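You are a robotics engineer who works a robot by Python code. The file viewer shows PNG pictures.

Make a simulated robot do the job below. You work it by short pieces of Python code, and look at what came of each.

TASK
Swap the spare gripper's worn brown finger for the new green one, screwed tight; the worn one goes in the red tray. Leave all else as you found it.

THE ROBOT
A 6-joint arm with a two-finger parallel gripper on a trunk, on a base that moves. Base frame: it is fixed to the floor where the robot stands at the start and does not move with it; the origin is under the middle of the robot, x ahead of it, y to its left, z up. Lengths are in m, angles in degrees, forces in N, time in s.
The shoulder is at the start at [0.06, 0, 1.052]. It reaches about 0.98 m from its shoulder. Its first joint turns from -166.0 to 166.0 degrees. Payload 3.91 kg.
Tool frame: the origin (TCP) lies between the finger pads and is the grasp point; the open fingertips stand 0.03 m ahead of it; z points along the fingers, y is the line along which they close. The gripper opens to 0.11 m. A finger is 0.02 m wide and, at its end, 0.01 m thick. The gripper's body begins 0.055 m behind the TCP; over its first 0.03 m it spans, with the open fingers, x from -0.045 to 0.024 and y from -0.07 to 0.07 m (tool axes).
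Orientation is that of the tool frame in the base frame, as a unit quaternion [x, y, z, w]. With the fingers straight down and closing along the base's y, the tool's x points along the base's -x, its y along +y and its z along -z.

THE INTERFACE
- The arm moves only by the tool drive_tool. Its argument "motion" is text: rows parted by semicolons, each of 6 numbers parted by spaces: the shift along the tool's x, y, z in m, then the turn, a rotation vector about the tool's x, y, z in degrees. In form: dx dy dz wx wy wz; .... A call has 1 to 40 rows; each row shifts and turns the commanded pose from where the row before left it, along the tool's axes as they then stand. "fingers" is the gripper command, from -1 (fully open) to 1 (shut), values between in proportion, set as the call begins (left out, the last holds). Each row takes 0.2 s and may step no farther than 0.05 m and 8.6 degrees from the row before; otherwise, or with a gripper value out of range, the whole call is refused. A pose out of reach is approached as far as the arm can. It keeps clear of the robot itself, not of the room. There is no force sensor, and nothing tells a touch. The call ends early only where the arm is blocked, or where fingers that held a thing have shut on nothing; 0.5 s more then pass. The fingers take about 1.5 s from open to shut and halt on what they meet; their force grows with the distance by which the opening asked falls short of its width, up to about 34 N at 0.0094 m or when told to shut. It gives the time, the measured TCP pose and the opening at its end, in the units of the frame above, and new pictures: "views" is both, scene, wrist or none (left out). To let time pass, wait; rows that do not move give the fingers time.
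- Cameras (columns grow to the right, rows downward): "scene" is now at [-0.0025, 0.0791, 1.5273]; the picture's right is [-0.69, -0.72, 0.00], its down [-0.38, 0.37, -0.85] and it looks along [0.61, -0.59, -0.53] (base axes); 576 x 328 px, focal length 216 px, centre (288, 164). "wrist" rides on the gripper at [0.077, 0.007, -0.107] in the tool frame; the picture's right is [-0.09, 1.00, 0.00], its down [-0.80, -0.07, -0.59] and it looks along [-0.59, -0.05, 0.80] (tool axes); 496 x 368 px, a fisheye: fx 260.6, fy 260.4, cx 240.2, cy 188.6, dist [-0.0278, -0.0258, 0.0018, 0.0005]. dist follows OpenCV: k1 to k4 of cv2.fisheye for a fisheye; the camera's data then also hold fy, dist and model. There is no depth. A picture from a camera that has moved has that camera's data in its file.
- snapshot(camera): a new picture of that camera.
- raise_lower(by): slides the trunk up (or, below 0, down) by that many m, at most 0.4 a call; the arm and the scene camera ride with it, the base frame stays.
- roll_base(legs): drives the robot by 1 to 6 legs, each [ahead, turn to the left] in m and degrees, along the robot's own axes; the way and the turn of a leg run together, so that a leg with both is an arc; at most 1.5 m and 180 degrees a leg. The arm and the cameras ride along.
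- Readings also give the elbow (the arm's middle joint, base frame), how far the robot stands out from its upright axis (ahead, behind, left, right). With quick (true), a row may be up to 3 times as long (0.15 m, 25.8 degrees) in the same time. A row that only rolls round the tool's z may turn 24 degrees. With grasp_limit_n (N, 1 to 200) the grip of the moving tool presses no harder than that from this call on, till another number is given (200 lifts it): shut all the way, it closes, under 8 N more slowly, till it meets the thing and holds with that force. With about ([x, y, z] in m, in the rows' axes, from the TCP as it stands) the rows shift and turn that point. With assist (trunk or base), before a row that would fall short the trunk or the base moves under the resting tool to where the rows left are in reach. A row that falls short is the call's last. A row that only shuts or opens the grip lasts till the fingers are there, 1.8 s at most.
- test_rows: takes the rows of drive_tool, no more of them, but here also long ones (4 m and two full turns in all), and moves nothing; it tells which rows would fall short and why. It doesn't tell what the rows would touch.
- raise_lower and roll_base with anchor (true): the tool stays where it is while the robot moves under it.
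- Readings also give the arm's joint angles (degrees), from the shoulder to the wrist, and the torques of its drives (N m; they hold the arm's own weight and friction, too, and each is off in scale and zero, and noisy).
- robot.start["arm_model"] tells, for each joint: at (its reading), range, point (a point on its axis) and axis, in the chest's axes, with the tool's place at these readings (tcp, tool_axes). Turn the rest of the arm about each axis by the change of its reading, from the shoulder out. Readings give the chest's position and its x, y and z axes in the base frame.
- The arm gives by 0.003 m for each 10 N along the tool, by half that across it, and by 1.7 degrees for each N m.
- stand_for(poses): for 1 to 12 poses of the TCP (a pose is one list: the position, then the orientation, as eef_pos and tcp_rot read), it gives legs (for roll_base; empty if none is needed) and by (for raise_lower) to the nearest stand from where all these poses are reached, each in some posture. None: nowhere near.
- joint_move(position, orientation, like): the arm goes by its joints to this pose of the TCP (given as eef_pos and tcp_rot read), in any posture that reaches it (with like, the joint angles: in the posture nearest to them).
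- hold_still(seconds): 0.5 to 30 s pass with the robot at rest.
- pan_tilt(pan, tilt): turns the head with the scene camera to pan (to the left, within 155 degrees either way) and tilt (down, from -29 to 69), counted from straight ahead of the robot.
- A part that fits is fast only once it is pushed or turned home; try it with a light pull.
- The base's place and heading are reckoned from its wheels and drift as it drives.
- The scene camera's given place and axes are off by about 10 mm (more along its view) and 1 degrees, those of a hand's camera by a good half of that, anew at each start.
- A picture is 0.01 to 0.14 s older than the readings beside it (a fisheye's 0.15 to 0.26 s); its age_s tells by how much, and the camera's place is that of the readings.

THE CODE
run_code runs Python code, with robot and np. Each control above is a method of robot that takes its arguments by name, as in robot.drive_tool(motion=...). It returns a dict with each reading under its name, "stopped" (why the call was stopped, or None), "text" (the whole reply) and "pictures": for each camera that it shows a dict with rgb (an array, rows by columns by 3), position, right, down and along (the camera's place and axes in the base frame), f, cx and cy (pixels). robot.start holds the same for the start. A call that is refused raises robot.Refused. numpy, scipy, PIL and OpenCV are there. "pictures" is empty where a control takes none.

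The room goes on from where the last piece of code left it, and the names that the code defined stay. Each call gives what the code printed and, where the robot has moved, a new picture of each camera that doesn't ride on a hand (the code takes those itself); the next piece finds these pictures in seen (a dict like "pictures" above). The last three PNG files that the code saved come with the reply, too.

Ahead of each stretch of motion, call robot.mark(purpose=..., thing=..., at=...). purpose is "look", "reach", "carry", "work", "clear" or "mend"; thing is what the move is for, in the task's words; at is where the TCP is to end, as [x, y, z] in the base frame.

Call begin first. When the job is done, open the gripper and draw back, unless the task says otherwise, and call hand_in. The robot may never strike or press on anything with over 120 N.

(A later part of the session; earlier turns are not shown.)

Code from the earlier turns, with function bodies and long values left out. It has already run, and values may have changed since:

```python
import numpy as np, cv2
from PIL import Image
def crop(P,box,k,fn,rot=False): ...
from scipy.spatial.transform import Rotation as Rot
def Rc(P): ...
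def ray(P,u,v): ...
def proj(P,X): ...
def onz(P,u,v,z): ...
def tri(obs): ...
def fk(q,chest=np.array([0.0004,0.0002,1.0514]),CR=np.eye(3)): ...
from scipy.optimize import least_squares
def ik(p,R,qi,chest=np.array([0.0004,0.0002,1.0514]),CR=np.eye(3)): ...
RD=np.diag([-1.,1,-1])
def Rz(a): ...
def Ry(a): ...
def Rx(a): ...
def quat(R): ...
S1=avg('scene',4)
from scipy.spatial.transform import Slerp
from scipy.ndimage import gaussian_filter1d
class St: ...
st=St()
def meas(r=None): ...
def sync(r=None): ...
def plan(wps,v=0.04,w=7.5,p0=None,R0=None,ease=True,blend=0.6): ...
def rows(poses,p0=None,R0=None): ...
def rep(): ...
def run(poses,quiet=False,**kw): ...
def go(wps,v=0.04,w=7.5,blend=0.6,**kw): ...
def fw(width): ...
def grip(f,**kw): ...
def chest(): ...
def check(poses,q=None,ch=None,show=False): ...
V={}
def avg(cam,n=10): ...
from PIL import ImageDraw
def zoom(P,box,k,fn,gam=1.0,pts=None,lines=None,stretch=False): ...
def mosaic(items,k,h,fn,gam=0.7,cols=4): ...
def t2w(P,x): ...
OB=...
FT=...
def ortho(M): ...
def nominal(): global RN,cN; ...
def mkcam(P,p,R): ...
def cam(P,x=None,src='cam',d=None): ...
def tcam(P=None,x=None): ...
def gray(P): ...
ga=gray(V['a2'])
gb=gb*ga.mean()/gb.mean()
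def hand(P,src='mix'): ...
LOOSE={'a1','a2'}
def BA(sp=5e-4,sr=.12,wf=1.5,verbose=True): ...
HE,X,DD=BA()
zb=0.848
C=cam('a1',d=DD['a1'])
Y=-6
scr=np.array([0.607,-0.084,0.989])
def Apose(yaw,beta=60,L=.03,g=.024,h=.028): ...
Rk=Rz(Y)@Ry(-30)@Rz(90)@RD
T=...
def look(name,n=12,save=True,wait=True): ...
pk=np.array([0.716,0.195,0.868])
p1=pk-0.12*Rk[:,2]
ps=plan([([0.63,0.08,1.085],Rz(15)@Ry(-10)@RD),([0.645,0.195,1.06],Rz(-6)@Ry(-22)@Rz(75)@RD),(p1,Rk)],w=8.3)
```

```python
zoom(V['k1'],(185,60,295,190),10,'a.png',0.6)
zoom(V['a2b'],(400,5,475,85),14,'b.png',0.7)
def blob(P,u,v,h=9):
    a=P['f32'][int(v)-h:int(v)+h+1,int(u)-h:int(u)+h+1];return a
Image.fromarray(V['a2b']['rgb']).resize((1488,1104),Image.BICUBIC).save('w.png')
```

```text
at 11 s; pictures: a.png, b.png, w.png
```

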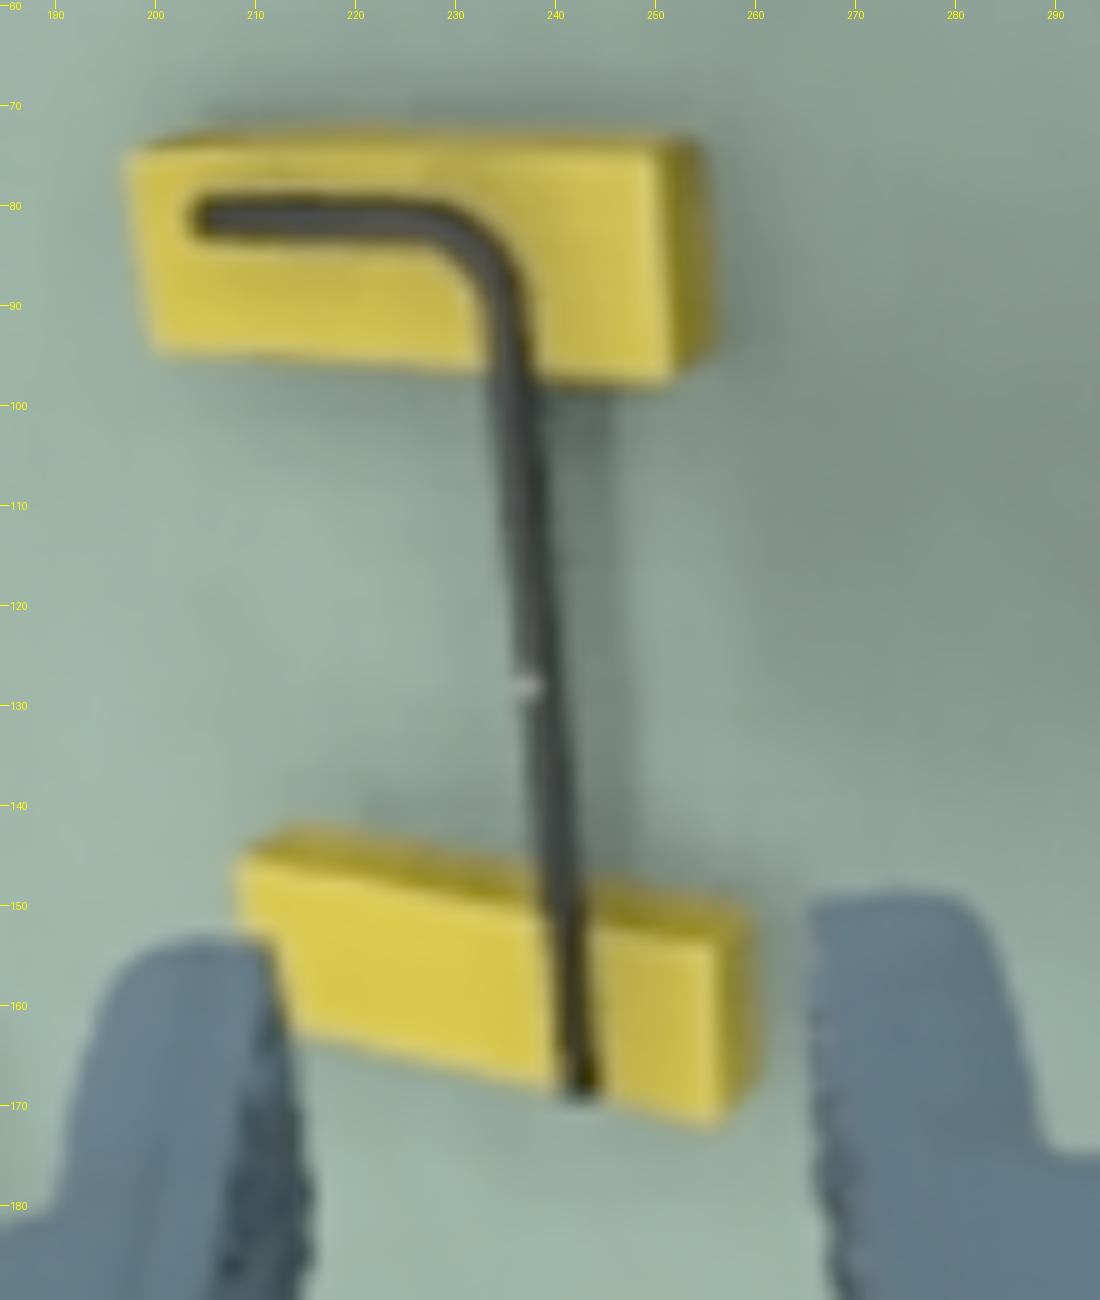

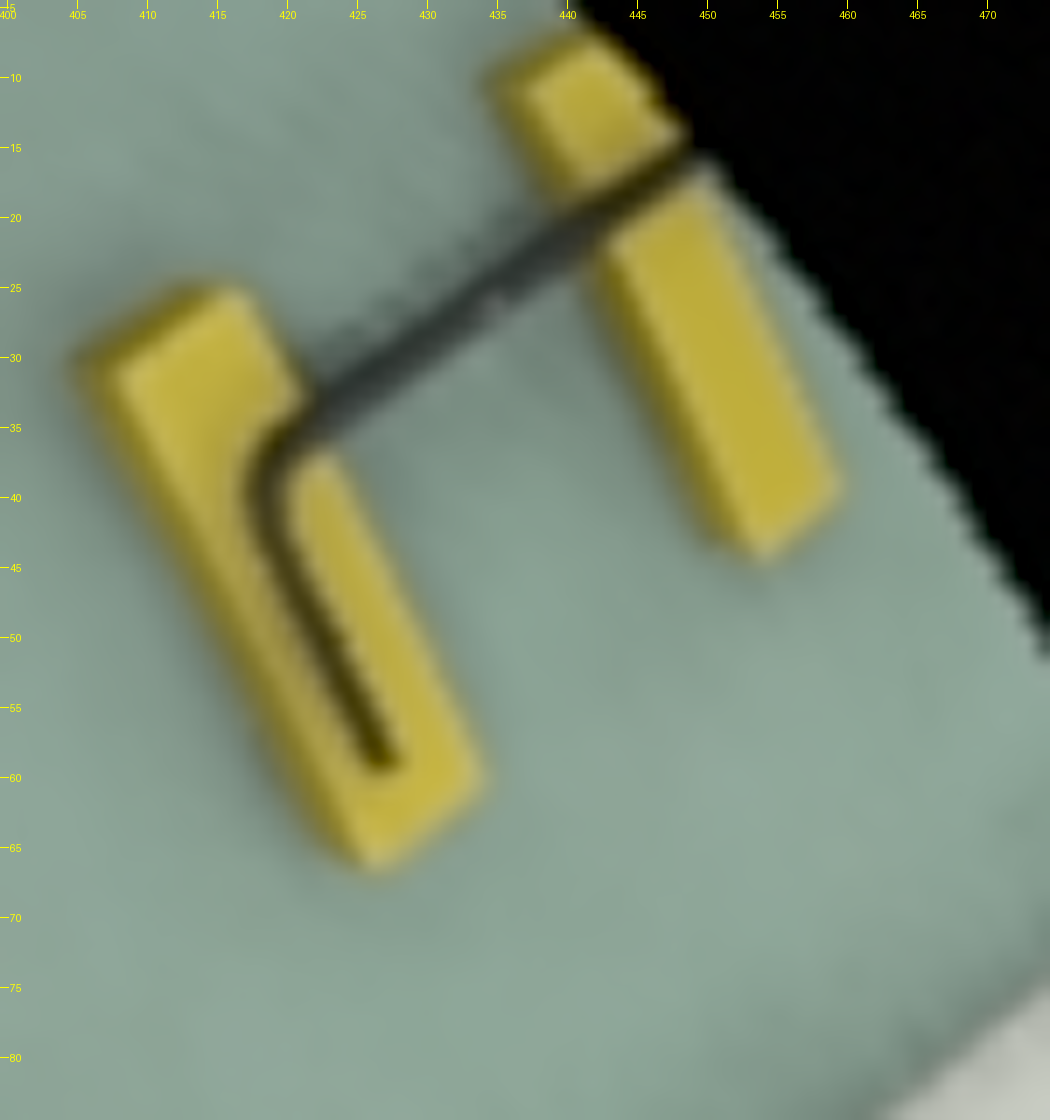

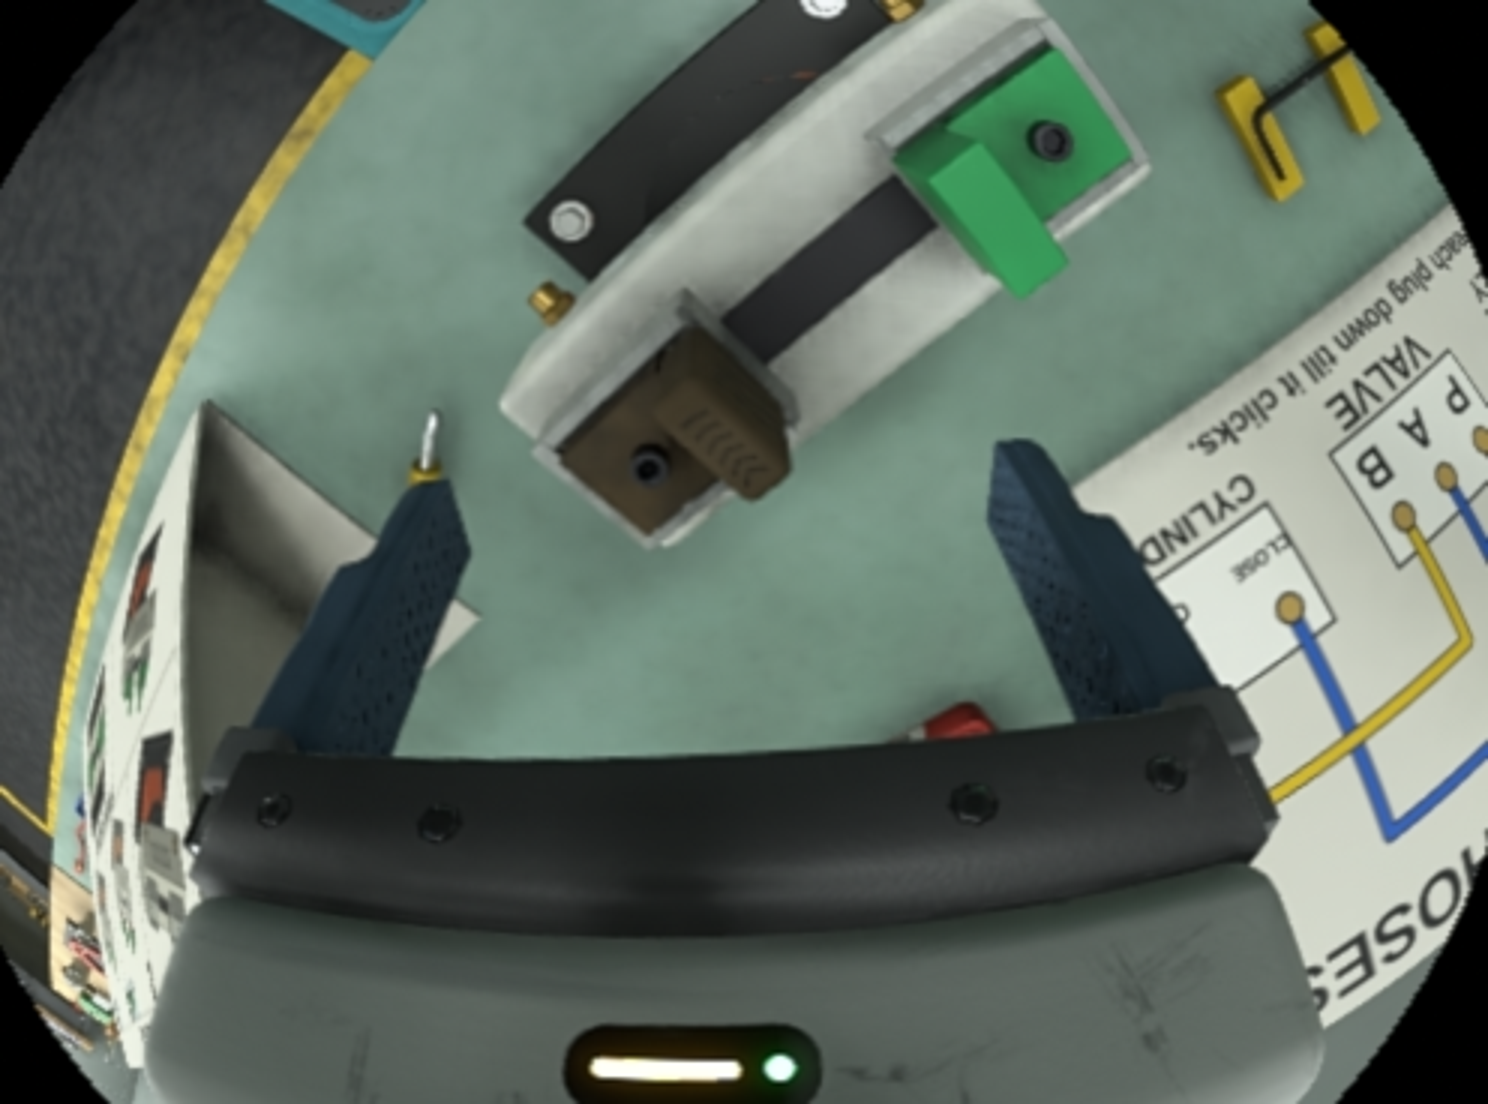

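```python
def Z(box0,k,x,y): return (box0[0]+x/k-.5,box0[1]+y/k-.5)
def dot(v,x,y,h=9):
    u0,v0=int(x/3),int(y/3);a=V[v]['f32'][v0-h:v0+h+1,u0-h:u0+h+1]
    m=((a[...,1]-a[...,2])>28)&((a[...,0]-a[...,1])<45)
    yy,xx=np.nonzero(m);return (u0-h+xx.mean(),v0-h+yy.mean())
for n,xy in {'kshort':(188,217),'klong':(581,1103),'R_nl':(676,385),'R_fl':(152,355),'R_fr':(121,152),'L_nr':(720,945),'L_nl':(722,1133),'L_fr':(232,858),'R_nr':(658,146),'mark':(526,686),'Lb_nr':(755,912),'Lb_fr':(290,822),'Rb_nr':(705,133)}.items():
    OB.setdefault(n,{})['k1']=Z((185,60),10,*xy)
for n,xy in {'R_nr':(112,372),'mark':(492,312),'L_nr':(521,92),'L_fl':(848,492),'Lb_nr':(478,80),'Rb_nr':(68,358)}.items(): OB[n]['a2b']=Z((400,5),14,*xy)
OB['Lb_nr']['a1']=Z((355,120),12,965,478)
OB['postB']['a2b']=Z((0,0),3,482,617)
OB['dClose']={'k1':dot('k1',162,51),'a2b':dot('a2b',1290,607)}
OB['dA']={'k1':dot('k1',210,323),'a2b':dot('a2b',1445,476)}
OB['d6']={'k1':dot('k1',296,571),'a1':dot('a1',1296,785,5)}
OB['d2']={'k1':dot('k1',325,637),'a1':dot('a1',1328,779,5)}
OB['c1']={'k1':Z((0,0),3,283,49),'a2b':Z((0,0),3,1268,504)}
OB['c2']={'k1':Z((0,0),3,127,110),'a2b':Z((0,0),3,1336,620)}
OB['c3']={'k1':Z((0,0),3,296,153),'a2b':Z((0,0),3,1330,453)}
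OB['c4']={'k1':Z((0,0),3,141,213),'a2b':Z((0,0),3,1400,567)}
FT+=[([.01,-.0151,.03],Z((185,60),10,273,942)),([.01,.0151,.03],Z((185,60),10,808,897))]
HE,X,DD=BA()
```

```text
bscrew [ 0.6053 -0.0836  0.9893] ['a1 0.1', 'a2 0.2', 'a2b 0.2']
b_no [ 0.5881 -0.0996  0.9815] ['a1 0.6', 'a2 0.1', 'a2b 0.3']
b_fo [ 0.6188 -0.1029  0.9836] ['a1 0.5', 'a2 0.5', 'a2b 0.3']
gt_ni [0.5999 0.0108 1.0087] ['a1 0.1', 'a2 0.2', 'a2b 0.3']
gt_no [0.601  0.0241 1.0094] ['a1 0.1', 'a2 0.1', 'a2b 0.1']
gt_fo [0.6327 0.0207 1.0098] ['a1 0.3', 'a2 0.2', 'a2b 0.4']
gt_fi [0.6318 0.0072 1.009 ] ['a1 0.1', 'a2 0.2', 'a2b 0.2']
g_no [0.6047 0.0606 0.9824] ['a1 0.4', 'a2 0.1', 'a2b 0.2']
g_fo [0.6371 0.0572 0.9827] ['a1 0.0', 'a2 0.1', 'a2b 0.1']
klong [0.7252 0.2572 0.8635] ['a1 0.2', 'a2 0.2', 'k1 0.1', 'w0 0.2']
kshort [0.7496 0.1612 0.8627] ['a1 0.0', 'a2 0.3', 'a2b 0.4', 'k1 0.5']
R_nl [0.7025 0.1821 0.8591] ['a1 0.3', 'a2 0.2', 'a2b 0.2', 'k1 0.0']
R_fl [0.7632 0.1764 0.8577] ['a1 0.2', 'a2 0.1', 'a2b 0.2', 'k1 0.1']
R_fr [0.7601 0.1544 0.8586] ['a1 0.2', 'a2 0.1', 'a2b 0.2', 'k1 0.1']
L_nr [0.7102 0.2412 0.8561] ['a1 0.3', 'a2 0.3', 'a2b 0.3', 'k1 0.2']
L_nl [0.7099 0.2599 0.8615] ['a1 0.2', 'a2 0.3', 'k1 0.1']
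L_fl [0.7716 0.2574 0.8578] ['a1 0.2', 'a2 0.0', 'a2b 0.1']
L_fr [0.7691 0.2345 0.8582] ['a1 0.3', 'a2 0.3', 'a2b 0.1', 'k1 0.2']
boltR [ 0.5498 -0.0799  0.8592] ['a1 0.1', 'a2 0.1', 'a2b 0.1']
boltL [0.5633 0.0491 0.8583] ['a1 0.0', 'w0 0.0']
plR [ 0.5336 -0.0935  0.8509] ['a1 0.6', 'a2 0.2', 'a2b 0.2', 'w0 0.4']
plL [0.5507 0.0677 0.8517] ['a1 0.1', 'w0 0.1']
post [ 0.4383 -0.2604  0.8505] ['a1 0.7', 'a2 0.3', 'a2b 0.3', 'w0 0.2']
postB [ 0.6289 -0.2807  0.8487] ['a1 0.2', 'a2 0.4', 'a2b 0.4']
R_nr [0.7002 0.1598 0.8593] ['a2b 0.1', 'k1 0.1']
mark [0.7218 0.2104 0.8633] ['a2b 0.2', 'k1 0.1']
Lb_nr [0.7106 0.2418 0.8473] ['a1 0.3', 'a2b 0.1', 'k1 0.1']
Rb_nr [0.6998 0.1603 0.8514] ['a2b 0.2', 'k1 0.1']
dClose [0.8655 0.0291 0.9462] ['a2b 0.2', 'k1 0.2']
dA [0.8835 0.1435 0.9461] ['a2b 0.1', 'k1 0.0']
d6 [0.9028 0.2612 0.946 ] ['a1 0.1', 'k1 0.1']
d2 [0.908  0.2997 0.9463] ['a1 0.1', 'k1 0.0']
c1 [0.8458 0.0501 0.9052] ['a2b 0.2', 'k1 0.1']
c2 [0.8775 0.0451 0.9613] ['a2b 0.0', 'k1 0.0']
c3 [0.8502 0.0939 0.9062] ['a2b 0.0', 'k1 0.0']
c4 [0.8829 0.0888 0.962 ] ['a2b 0.2', 'k1 0.1']
ft [-0.3 -0.2  0.4  1.1 -0.2 -0.3 -0.3  0.8  0.9 -0.8 -0.5 -0. ]
a1 [-0.   -2.41 -2.47  0.32  0.11  0.05]
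a2 [-1.19 -1.83  0.37 -0.22  0.01  2.38]
a2b [ 0.03  0.18 -0.    0.03  0.   -0.01]
k1 [-0.01 -0.16 -0.05  0.01 -0.02 -0.04]
w0 [-0.02 -0.    0.06  0.   -0.    0.05]
cost 26.472574459887685 HE [ 1.9377 -0.0074  3.7323] [ 0.0792  0.245  -0.271 ] sd [0.5229 0.3927 0.5548] [0.1117 0.1518 0.1333]
at 11 s; pictures: none, as the robot has not moved
```

```python
from scipy.ndimage import map_coordinates
def topview(C,c,h,res,fn=None,gam=.6,yaw=0,grid=0.01,pts=None,stretch=None):
    n=int(2*h/res);a=(np.arange(n)-(n-1)/2)*res
    gx,gy=np.meshgrid(-a,-a,indexing='ij');G=np.c_[gx.ravel(),gy.ravel(),np.zeros(n*n)]@Rz(yaw).T+c
    uv=proj(C,G).astype(np.float32)
    im=cv2.remap(C.get('f32',C['rgb']).astype(np.float32),uv[:,0].reshape(n,n),uv[:,1].reshape(n,n),cv2.INTER_CUBIC).clip(0,255)/255
    if stretch: im=(im/np.percentile(im,stretch)).clip(0,1)
    I=Image.fromarray((im**gam*255).astype(np.uint8));d=ImageDraw.Draw(I)
    m=int(h/grid)
    for i in range(-m,m+1):
        for j in range(-m,m+1):
            x=(n-1)/2+i*grid/res;y=(n-1)/2+j*grid/res;s=4 if i==0==j else 1;d.ellipse([x-s,y-s,x+s,y+s],outline='red')
    for p in (pts if pts is not None else []):
        l=Rz(yaw).T@(p-c);x=(n-1)/2-l[1]/res;y=(n-1)/2-l[0]/res;d.ellipse([x-3,y-3,x+3,y+3],fill='cyan')
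    if fn: I.save(fn)
    return I
def dark_line(P,a,b,n=12,h=7):
    g=gray(P);a=np.array(a,float);b=np.array(b,float);t=(b-a)/np.linalg.norm(b-a);nn=np.array([-t[1],t[0]]);s=np.arange(-h,h+.01,.1);o=[]
    for f in np.linspace(0,1,n):
        c=a+f*(b-a);q=c+np.outer(s,nn);pr=map_coordinates(g,[q[:,1],q[:,0]],order=3);d=np.gradient(gaussian_filter1d(pr,5));i=d.argmin();j=d.argmax()
        o.append(np.r_[c+nn*(s[i]+s[j])/2,s[j]-s[i]])
    return np.array(o)
C=cam('k1',d=DD['k1']);zk=0.861
L=dark_line(C,(235.3,92),(242.3,166));Lw=np.array([onz(C,u,v,zk) for u,v,_ in L]);print(np.c_[Lw,L[:,2]*np.linalg.norm(Lw-C['position'],axis=1)/260.6])
Sx=dark_line(C,(206,81.3),(224,81.6),6,5);Sw=np.array([onz(C,u,v,zk) for u,v,_ in Sx]);print(Sw)
pl=np.polyfit(Lw[:,1],Lw[:,0],1);print('yaw',-np.degrees(np.arctan(pl[0])),np.degrees(np.arctan(np.polyfit(Sw[:,0],Sw[:,1],1)[0])))
print(onz(C,*OB['klong']['k1'],zk),onz(C,*OB['kshort']['k1'],zk))
topview(C,np.array([0.72,0.21,zk]),.065,.00015,'a.png',yaw=-6)
C=cam('a2b',d=DD['a2b'])
a=topview(C,np.array([0.6062,-0.0846,0.988]),.012,.00004,None,yaw=-6,grid=.005,stretch=99,gam=1)
b=topview(cam('a2',d=DD['a2']),np.array([0.6062,-0.0846,0.988]),.012,.00004,None,yaw=-6,grid=.005,stretch=99,gam=1)
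M=Image.new('RGB',(1200,600));M.paste(a,(0,0));M.paste(b,(600,0));M.save('b.png')
topview(cam('a1',d=DD['a1']),np.array([0.6062,-0.0846,0.982]),.04,.0001,'c.png',yaw=-6,grid=.005);
```

```text
[[0.7177 0.1752 0.861  0.0048]
 [0.7185 0.1818 0.861  0.0053]
 [0.719  0.1884 0.861  0.0049]
 [0.7201 0.1951 0.861  0.0049]
 [0.7205 0.2019 0.861  0.0047]
 [0.7217 0.2089 0.861  0.005 ]
 [0.722  0.216  0.861  0.0047]
 [0.7231 0.2233 0.861  0.005 ]
 [0.7238 0.2307 0.861  0.0044]
 [0.7246 0.2383 0.861  0.0045]
 [0.7255 0.2462 0.861  0.0042]
 [0.7263 0.2542 0.861  0.0049]]
[[0.7484 0.1622 0.861 ]
 [0.7441 0.1627 0.861 ]
 [0.7398 0.1631 0.861 ]
 [0.7357 0.1635 0.861 ]
 [0.7316 0.1639 0.861 ]
 [0.7277 0.1644 0.861 ]]
yaw -6.230237346884608 -5.959245629202204
[0.727  0.2589 0.861 ] [0.7516 0.1617 0.861 ]
at 11 s; pictures: a.png, b.png, c.png
```

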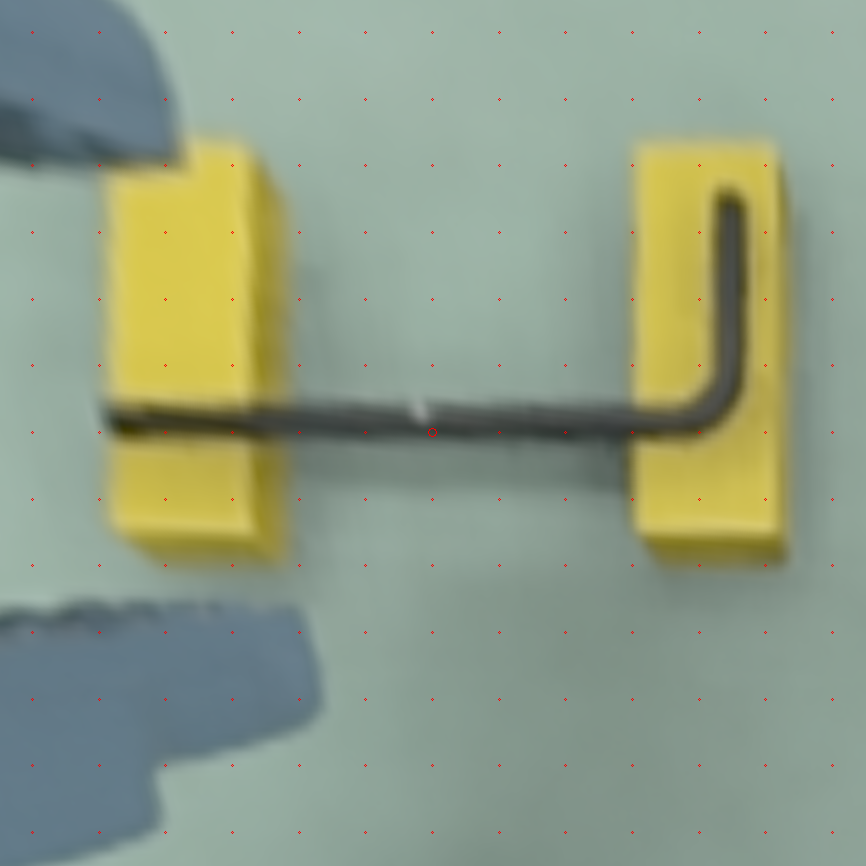

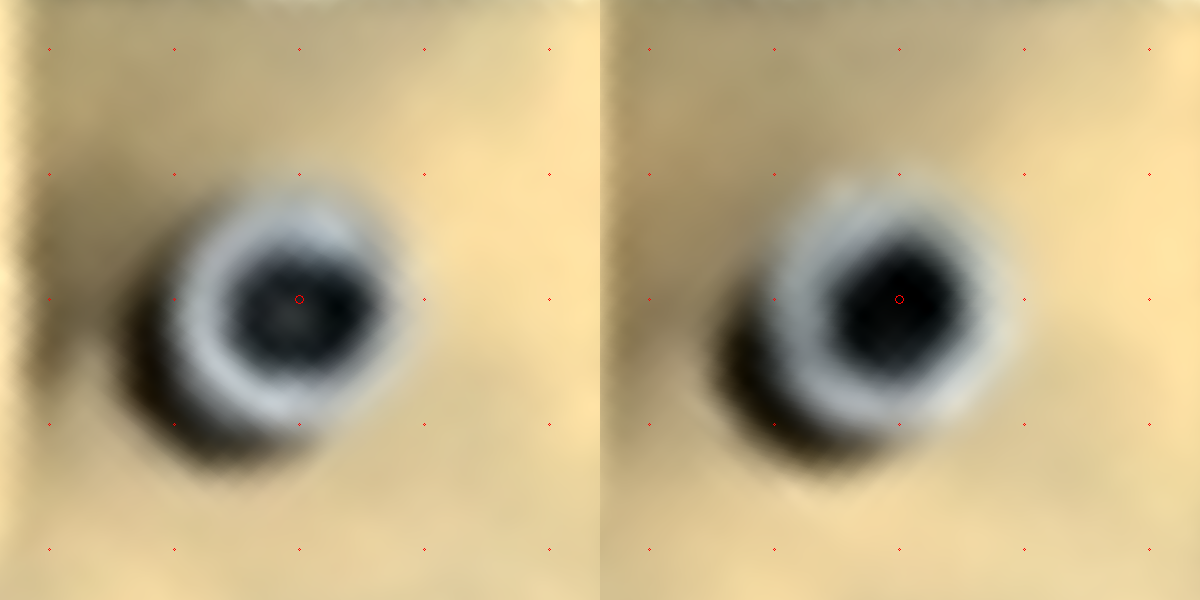

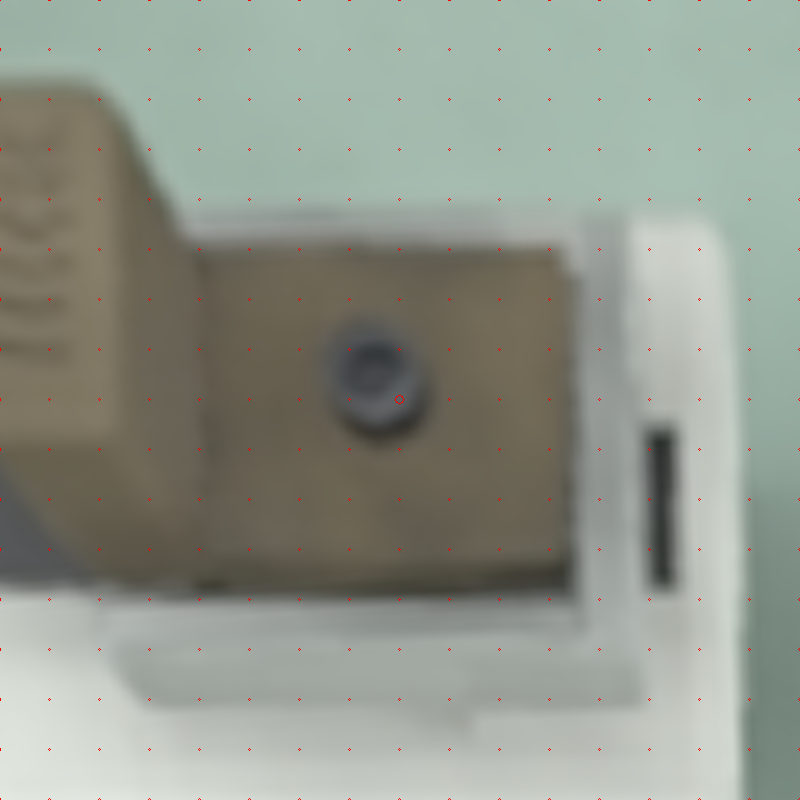

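```python
def resync(name):
    st.p,st.R=hand(V[name])
resync('k1')
KC=np.array([0.7166,0.1656,0.861]);Rk=Rz(-6.2)@Ry(-30)@Rz(90)@RD
G=KC-0.032*Rk[:,0]
robot.mark(purpose='reach',thing='hex key',at=list(G-0.025*Rk[:,2]))
go([(G-0.045*Rk[:,2],Rk)],v=0.025,fingers=fw(0.0125));look('k2',save=False);rep()
C=cam('k2')
zoom(C,(150,60,320,230),7,'a.png',0.6,pts=[proj(C,X[n]) for n in ['kshort','klong','R_nl','R_fl','R_fr','R_nr','Rb_nr','L_nr','L_fr','Lb_nr']])
```

```text
t 12.3 p [0.6987 0.199  0.8993] err mm [ 1.  -0.8 -0.7] rot [-0.34  0.16 -0.02] w 0.0128 stop None
   q [-21.5, 42.2, 0.0, 94.8, -41.0, 21.0, -26.6] tq [-0.47, -21.93, 0.24, -7.4, -0.23, -0.37, 0.08] chest [0.0005, 0.0001, 1.0514]
t 12.8 p [0.699  0.1994 0.8989] err mm [ 1.3 -0.4 -1.1] rot [-0.21  0.13  0.1 ] w 0.0128 stop None
   q [-21.5, 42.2, 0.0, 94.8, -41.1, 21.0, -26.5] tq [0.03, -22.47, 0.14, -7.45, -0.13, -0.33, 0.03] chest [0.0006, 0.0003, 1.0513]
at 13 s; pictures: scene, a.png
```

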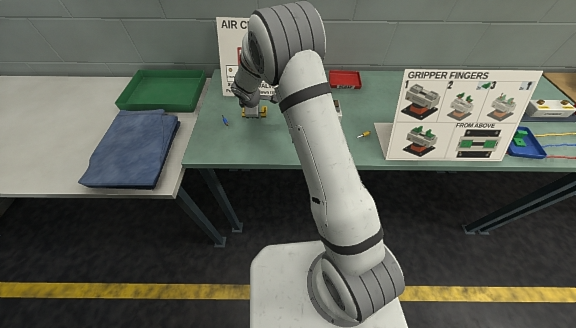

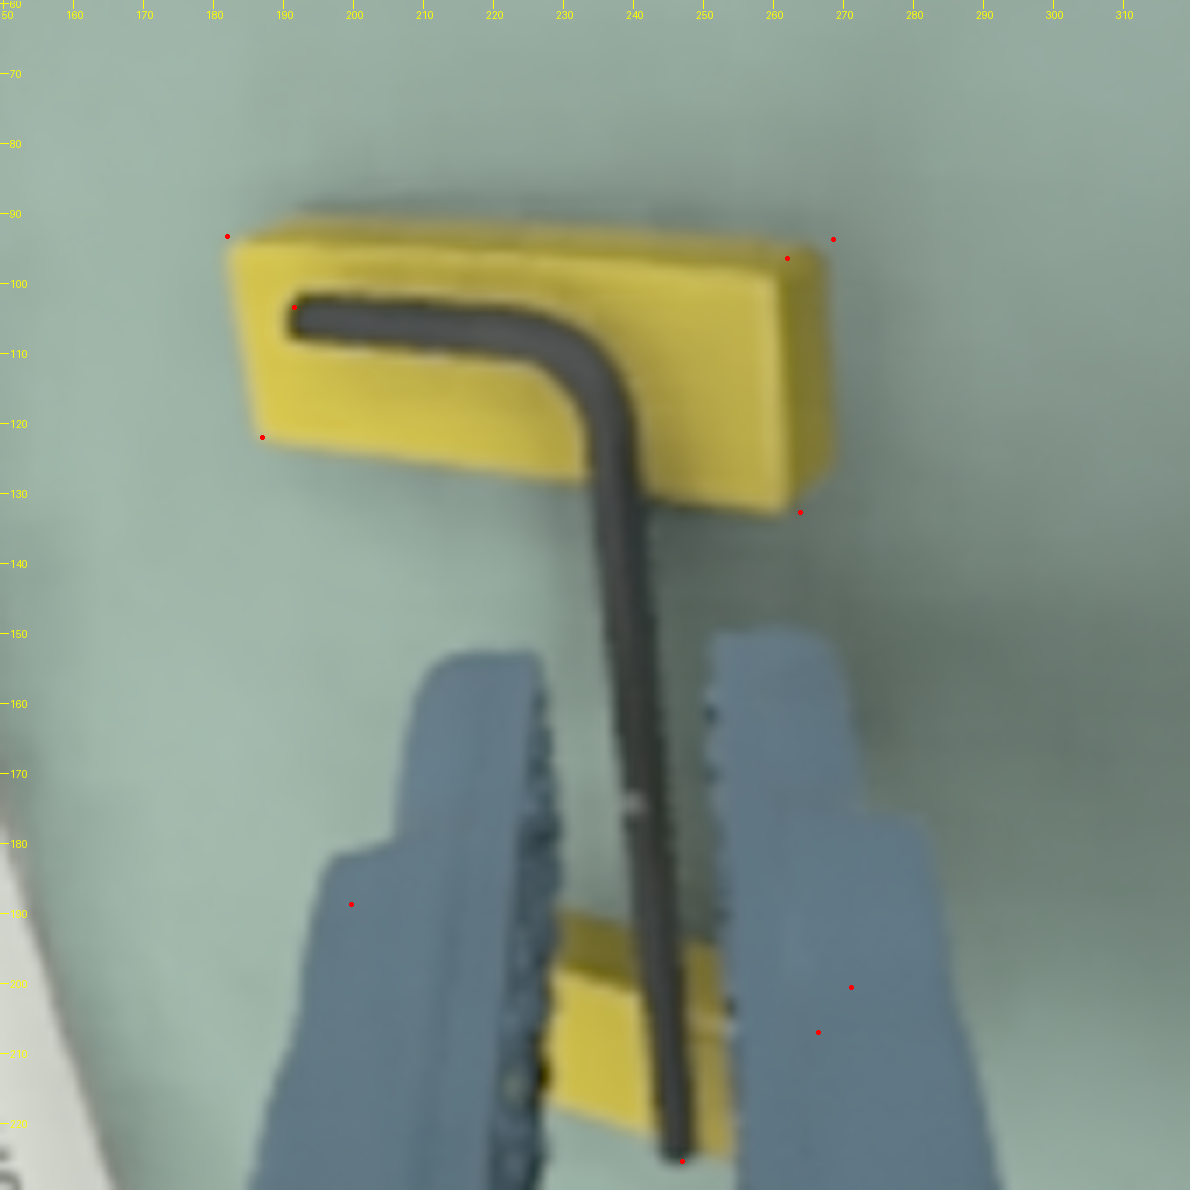

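```python
for n,xy in {'kshort':(286,317),'klong':(678,1164),'R_nl':(790,520),'R_fl':(255,442),'R_fr':(225,242),'R_nr':(778,275),'mark':(632,803),'Rb_nr':(827,248)}.items():
    OB[n]['k2']=Z((150,60),7,*xy)
C=cam('k2')
for n in ['dA','d6','d2','dClose']:
    u,v=proj(C,X[n]);print(n,u,v)
    if 12<u<480 and v>12 and n!='dClose': OB[n]['k2']=dot('k2',u*3,v*3)
HE,X,DD=BA(verbose=False)
for n in ['kshort','klong','R_nl','R_fl','R_fr','R_nr','Rb_nr','mark','Lb_nr','bscrew','postB','dA','d6']: print(n,X[n],[np.round(proj(cam(v,d=DD[v]),X[n])-uv,1) for v,uv in OB[n].items()])
print(DD['k2'])
C=cam('k2',d=DD['k2'])
L2=dark_line(C,(237,125),(246,220),h=8);S2_=dark_line(C,(195,105),(221,106.8),6,7)
C1=cam('k1',d=DD['k1'])
for zk in (0.858,0.860,0.862):
    for c,l,s in((C,L2,S2_),(C1,L,Sx)):
        Lw=np.array([onz(c,u,v,zk) for u,v,_ in l]);Sw=np.array([onz(c,u,v,zk) for u,v,_ in s]);pl=np.polyfit(Lw[:,1],Lw[:,0],1)
        print(zk,np.polyval(pl,0.1974),-np.degrees(np.arctan(pl[0])),np.polyval(np.polyfit(Sw[:,0],Sw[:,1],1),0.735),'w',np.mean(l[:,2]*np.linalg.norm(Lw-c['position'],axis=1)/260.6),np.mean(s[:,2]*np.linalg.norm(Sw-c['position'],axis=1)/260.6))
```

```text
dA 25.344421006493775 137.7248836185261
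d6 70.2734860209039 233.75253673257862
d2 84.71510188490794 256.7473669722609
code20:6: RuntimeWarning: Mean of empty slice.
  yy,xx=np.nonzero(m);return (u0-h+xx.mean(),v0-h+yy.mean())
numpy/_core/_methods.py:144: RuntimeWarning: invalid value encountered in scalar divide
  ret = ret.dtype.type(ret / rcount)
dClose 6.060362535634027 23.731793132460297
Traceback (most recent call last):
  File "code23", line 8, in <module>
    HE,X,DD=BA(verbose=False)
            ~~^^^^^^^^^^^^^^^
  File "code16", line 39, in BA
    r=least_squares(f,np.r_[HE,np.zeros(6*nv),np.ravel(X0)],x_scale=1e-3,loss='soft_l1',f_scale=2)
ValueError: Initial guess is outside of provided bounds
at 13 s; pictures: none, as the robot has not moved
```

```python
OB['d2'].pop('k2')
HE,X,DD=BA(verbose=False)
for n in ['kshort','klong','R_nl','R_fl','R_fr','R_nr','Rb_nr','mark','Lb_nr','bscrew','postB','dA','d6']: print(n,X[n],[list(np.round(proj(cam(v,d=DD[v]),X[n])-uv,1).tolist()) for v,uv in OB[n].items()])
print(DD['k2'])
C=cam('k2',d=DD['k2'])
L2=dark_line(C,(237,125),(246,220),h=8);S2_=dark_line(C,(195,105),(221,106.8),6,7)
C1=cam('k1',d=DD['k1'])
for zk in (0.858,0.860,0.862):
    for c,l,s in((C,L2,S2_),(C1,L,Sx)):
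        Lw=np.array([onz(c,u,v,zk) for u,v,_ in l]);Sw=np.array([onz(c,u,v,zk) for u,v,_ in s]);pl=np.polyfit(Lw[:,1],Lw[:,0],1)
        print(zk,np.round([np.polyval(pl,0.1974),-np.degrees(np.arctan(pl[0])),np.polyval(np.polyfit(Sw[:,0],Sw[:,1],1),0.735),np.mean(l[:,2]*np.linalg.norm(Lw-c['position'],axis=1)/260.6),np.mean(s[:,2]*np.linalg.norm(Sw-c['position'],axis=1)/260.6)],4))
```

```text
cost 31.035583644652668 HE [2.1092 0.0427 3.7202] [ 0.0898  0.1932 -0.2744] sd [0.5018 0.3825 0.5516] [0.1095 0.1475 0.1281]
kshort [0.7502 0.1616 0.8628] [[0.1, 0.1], [0.4, 0.1], [0.5, 0.1], [0.2, -0.2], [0.2, -0.1]]
klong [0.7261 0.2582 0.8628] [[-0.1, 0.1], [0.1, -0.2], [0.1, -0.2], [-0.0, -0.0], [-0.1, 0.0]]
R_nl [0.7032 0.1826 0.8588] [[-0.0, 0.4], [0.1, -0.1], [-0.1, 0.1], [-0.1, 0.0], [0.1, -0.0]]
R_fl [0.7637 0.1765 0.8578] [[-0.1, -0.0], [0.0, 0.1], [0.2, -0.1], [-0.2, -0.3], [0.2, 0.1]]
R_fr [0.7609 0.1549 0.8579] [[0.0, 0.0], [-0.2, -0.1], [-0.0, 0.1], [0.2, -0.1], [-0.1, 0.2]]
R_nr [0.7007 0.1606 0.8592] [[-0.1, 0.4], [0.1, -0.2], [0.0, -0.3]]
Rb_nr [0.7002 0.1607 0.851 ] [[-0.0, 0.0], [-0.2, -0.1], [-0.1, 0.0]]
mark [0.7226 0.2112 0.8626] [[0.2, -0.1], [0.2, 0.0], [-0.0, 0.0]]
Lb_nr [0.7113 0.2426 0.8466] [[-0.1, 0.0], [0.0, 0.1], [0.1, -0.3]]
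bscrew [ 0.6055 -0.0835  0.9893] [[-0.0, 0.1], [-0.2, -0.0], [0.1, -0.1]]
postB [ 0.6291 -0.2809  0.8486] [[-0.0, 0.2], [0.3, -0.2], [-0.4, 0.1]]
dA [0.8857 0.1442 0.9453] [[0.2, 0.0], [0.0, 0.1], [-0.1, 0.0]]
d6 [0.9046 0.2624 0.9455] [[0.0, 0.0], [-0.1, -0.0], [-0.0, 0.0]]
[-0.0004 -0.0004 -0.0001  0.0002 -0.0006  0.0001]
0.858 [ 0.7225 -6.0712  0.1652  0.0049  0.0052]
0.858 [ 0.7224 -6.2081  0.1648  0.0048  0.0052]
0.86 [ 0.7212 -6.0712  0.1644  0.0048  0.0051]
0.86 [ 0.7211 -6.2081  0.1643  0.0048  0.0051]
0.862 [ 0.72   -6.0712  0.1636  0.0047  0.005 ]
0.862 [ 0.7198 -6.2081  0.1638  0.0047  0.0051]
at 13 s; pictures: none, as the robot has not moved
```

```python
def resync(name):
    p,R=hand(V[name]);d=DD.get(name,np.zeros(6));st.p=p+d[:3];st.R=Rot.from_rotvec(d[3:]).as_matrix()@R
resync('k2')
G=np.array([0.7206,0.1974,0.861]);PK=G-0.025*Rk[:,2]-0.0007*Rk[:,1]
print(Rk[:,1])
go([(PK,Rk)],v=0.008)
grip(1);look('k3',save=False);rep()
zoom(cam('k3'),(150,70,320,250),7,'a.png',0.6)
```

```text
[-0.861   0.0935 -0.5   ]
t 13.9 p [0.7079 0.1993 0.8849] err mm [-0.9  0.6  1.9] rot [0.13 0.13 0.11] w 0.0127 stop None
   q [-21.0, 44.5, 0.0, 93.1, -41.3, 19.9, -26.5] tq [0.71, -21.16, 0.03, -7.04, -0.12, -0.38, 0.06] chest [0.0004, 0.0003, 1.0514]
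t 14.6 p [0.709  0.1993 0.8831] err mm [0.2 0.6 0.1] rot [0.13 0.13 0.11] w 0.0044 stop None
   q [-20.9, 44.7, 0.0, 92.9, -41.2, 20.0, -26.6] tq [-0.18, -22.07, 0.2, -6.25, -0.15, -0.36, 0.13] chest [0.0005, 0.0002, 1.0514]
t 15.1 p [0.709  0.1993 0.8831] err mm [0.2 0.6 0.1] rot [0.13 0.13 0.11] w 0.0044 stop None
   q [-21.0, 44.6, 0.0, 92.9, -41.3, 20.0, -26.5] tq [0.07, -22.39, 0.44, -6.41, 0.01, -0.32, 0.06] chest [0.0006, 0.0002, 1.0514]
at 15 s; pictures: scene, a.png
```

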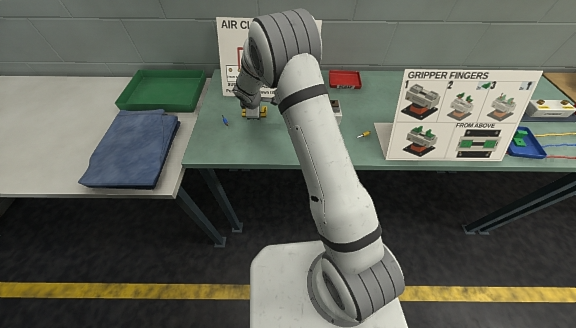

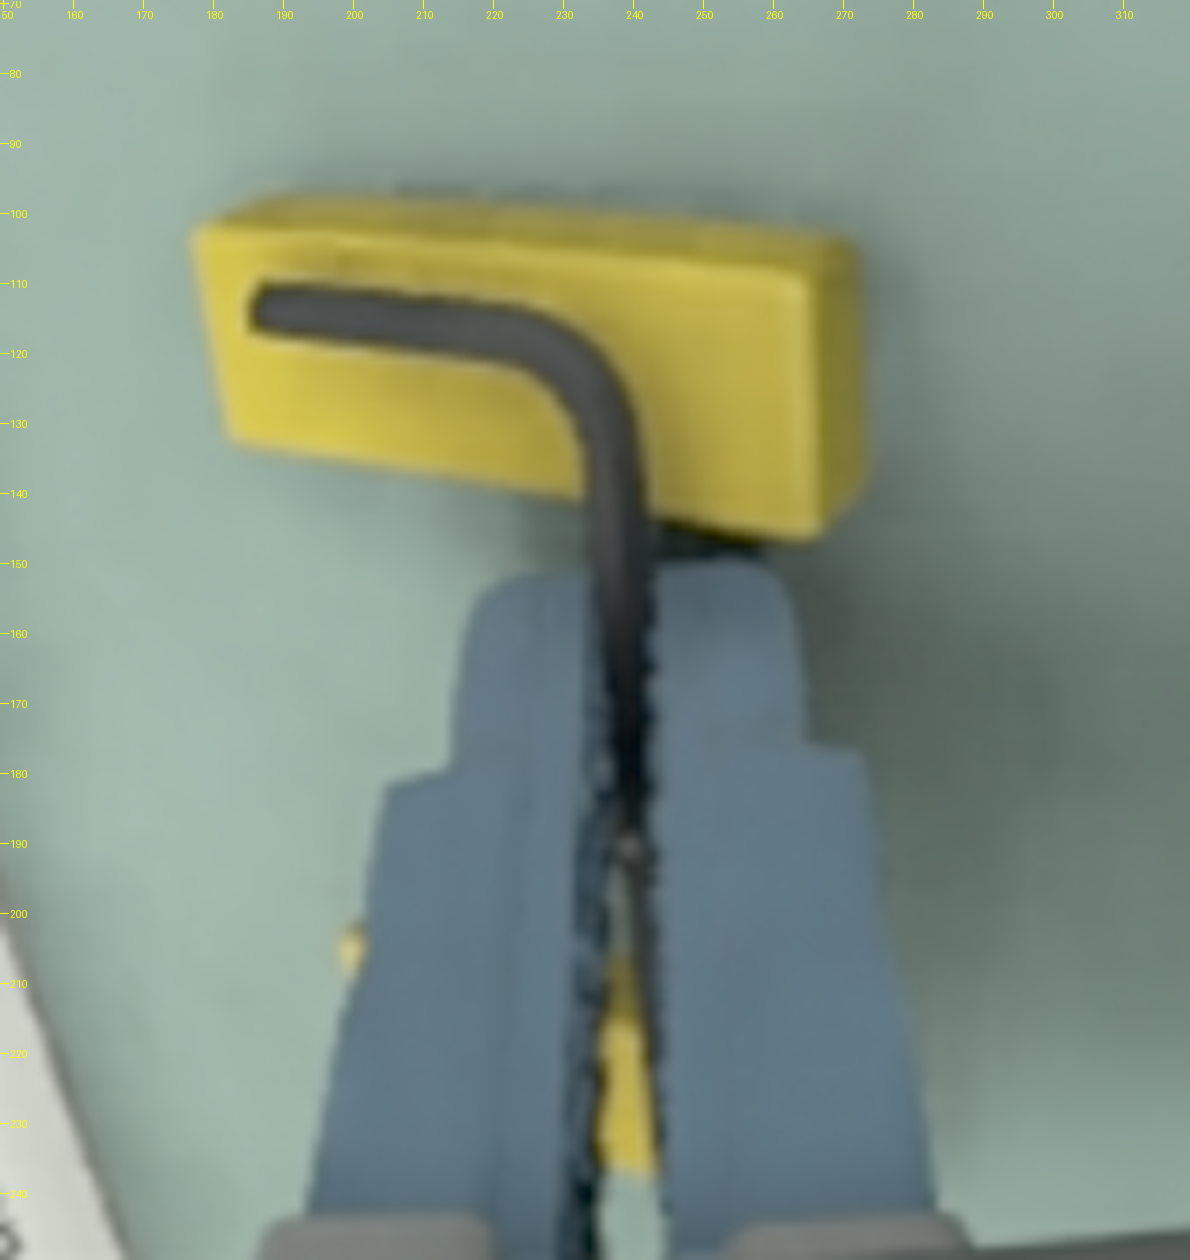

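```python
for n,xy in {'R_nl':(820,545),'R_fl':(228,442),'R_fr':(188,225),'R_nr':(812,275),'Rb_nr':(862,238)}.items(): OB[n]['k3']=Z((150,70),7,*xy)
HE,X,DD=BA(verbose=False);print(DD['k3'])
resync('k3');PUT=(st.p.copy(),st.R.copy())
C=cam('k3',d=DD['k3'])
tipw=onz(C,*Z((150,70),7,247,306),0.861);print(tipw,st.R.T@(tipw-st.p))
S3=dark_line(C,(190,113.5),(220,116.3),6,7);Sw=np.array([onz(C,u,v,0.861) for u,v,_ in S3]);print((Sw-st.p)@st.R)
L3=dark_line(C,(237,134),(237.5,139),3,8);Lw=np.array([onz(C,u,v,0.861) for u,v,_ in L3]);print((Lw-st.p)@st.R)
kt=st.R.T@(tipw-st.p)
scr=np.array([0.6058,-0.0842,0.9885])
def RA(yaw,beta=60): return Rz(yaw)@Ry(-beta)@Rz(-90)@RD
for yaw in (20,-6,-25,-45):
    R=RA(yaw);pe=scr+[0,0,.02]-R@kt
    Rm=Slerp([0,1],Rot.from_matrix([Rz(-6.2)@Ry(-30),Rz(yaw)@Ry(-60)]))
    wp=[(st.p+[-.01,0,.05],st.R),([0.64,0.17,1.03],Rm(.2).as_matrix()@Rz(60)@RD),([0.58,0.03,1.10],Rm(.5).as_matrix()@RD),(pe+[0,0.01,.03],Rm(.9).as_matrix()@Rz(-75)@RD),(pe,R)]
    print(yaw);check(plan(wp,w=8.3))
```

```text
cost 32.361692319564895 HE [2.2085 0.0179 3.7012] [ 0.0877  0.1679 -0.2927] sd [0.4903 0.3791 0.5532] [0.1096 0.1465 0.1251]
[-0.     -0.0004 -0.     -0.      0.      0.0001]
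[0.7532 0.1621 0.861 ] [ 0.0319 -0.0305  0.0431]
[[ 0.0317 -0.0269  0.041 ]
 [ 0.0318 -0.0229  0.0387]
 [ 0.0318 -0.019   0.0365]
 [ 0.0316 -0.0153  0.0344]
 [ 0.0318 -0.0117  0.0323]
 [ 0.0317 -0.0083  0.0303]]
[[0.0228 0.0003 0.0255]
 [0.0213 0.0003 0.0254]
 [0.0198 0.0003 0.0255]]
20
ik err 0.0000 margin [138.  75.  99.  22.  60.  75. 108.] last [ 26.  17.   0. 125. 104.  40. -45.] maxstep 19.7
-6
ik err 0.0000 margin [ 143.   75.   99.   13.  -41.   90. -111.] last [  15.   11.    0.  134. -199.   25.  283.] maxstep 78.3
-25
ik err 0.0000 margin [142.  76.  99.  12.  23.  86. -73.] last [   5.   10.    0.  135. -141.   29.  245.] maxstep 16.0
-45
ik err 0.0000 margin [141.  75.  99.  18.  62.  72. -55.] last [  -5.   14.    0.  129. -102.   43.  227.] maxstep 12.2
at 15 s; pictures: none, as the robot has not moved
```

```python
R1=RA(12,28);cT=cN+HE[:3]
p1=scr+[-0.025,-0.005,0.17]-R1@cT;print('tip',p1+R1@kt,'uv',proj(tcam(),R1.T@(scr-p1)))
wp=[(st.p+[-.008,0,.05],st.R),([0.66,0.17,1.04],Rz(-4)@Ry(-25)@Rz(55)@RD),([0.60,0.04,1.11],Rz(3)@Ry(-22)@Rz(-10)@RD),(p1,R1)]
ps=plan(wp,w=8.3);check(ps);print(len(ps),robot.test_rows(motion=rows(ps))['text'])
robot.mark(purpose='carry',thing='hex key to the brown finger\'s screw',at=list(p1))
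run(ps);look('s1',24);rep()
topview(cam('s1'),scr,.012,.00003,'b.png',yaw=0,grid=.005,stretch=99,gam=1);
```

```text
tip [ 0.6255 -0.1293  1.012 ] uv [148.9767  40.6805]
ik err 0.0000 margin [143.  75.  99.  41. 125.  75. 132.] last [ 20.  22.   0. 100.  25.  36.  40.] maxstep 5.6
23 every row is in reach
t 20.2 p [ 0.6385 -0.1601  1.0645] err mm [-0.1 -1.1  0.2] rot [-0.27 -0.34 -0.03] w 0.0044 stop None
   q [20.3, 21.6, 0.0, 100.6, 25.0, 35.9, 40.1] tq [-0.13, -17.66, 0.16, -8.33, 0.24, -0.36, 0.1] chest [0.0006, 0.0003, 1.0514]
t 20.7 p [ 0.6384 -0.1598  1.0648] err mm [-0.2 -0.8  0.5] rot [-0.36 -0.27 -0.05] w 0.0044 stop None
   q [20.2, 21.6, 0.0, 100.6, 25.0, 35.9, 40.1] tq [0.43, -18.14, 0.48, -7.87, 0.31, -0.44, 0.01] chest [0.0006, 0.0002, 1.0513]
at 21 s; pictures: scene, w.png, b.png
```

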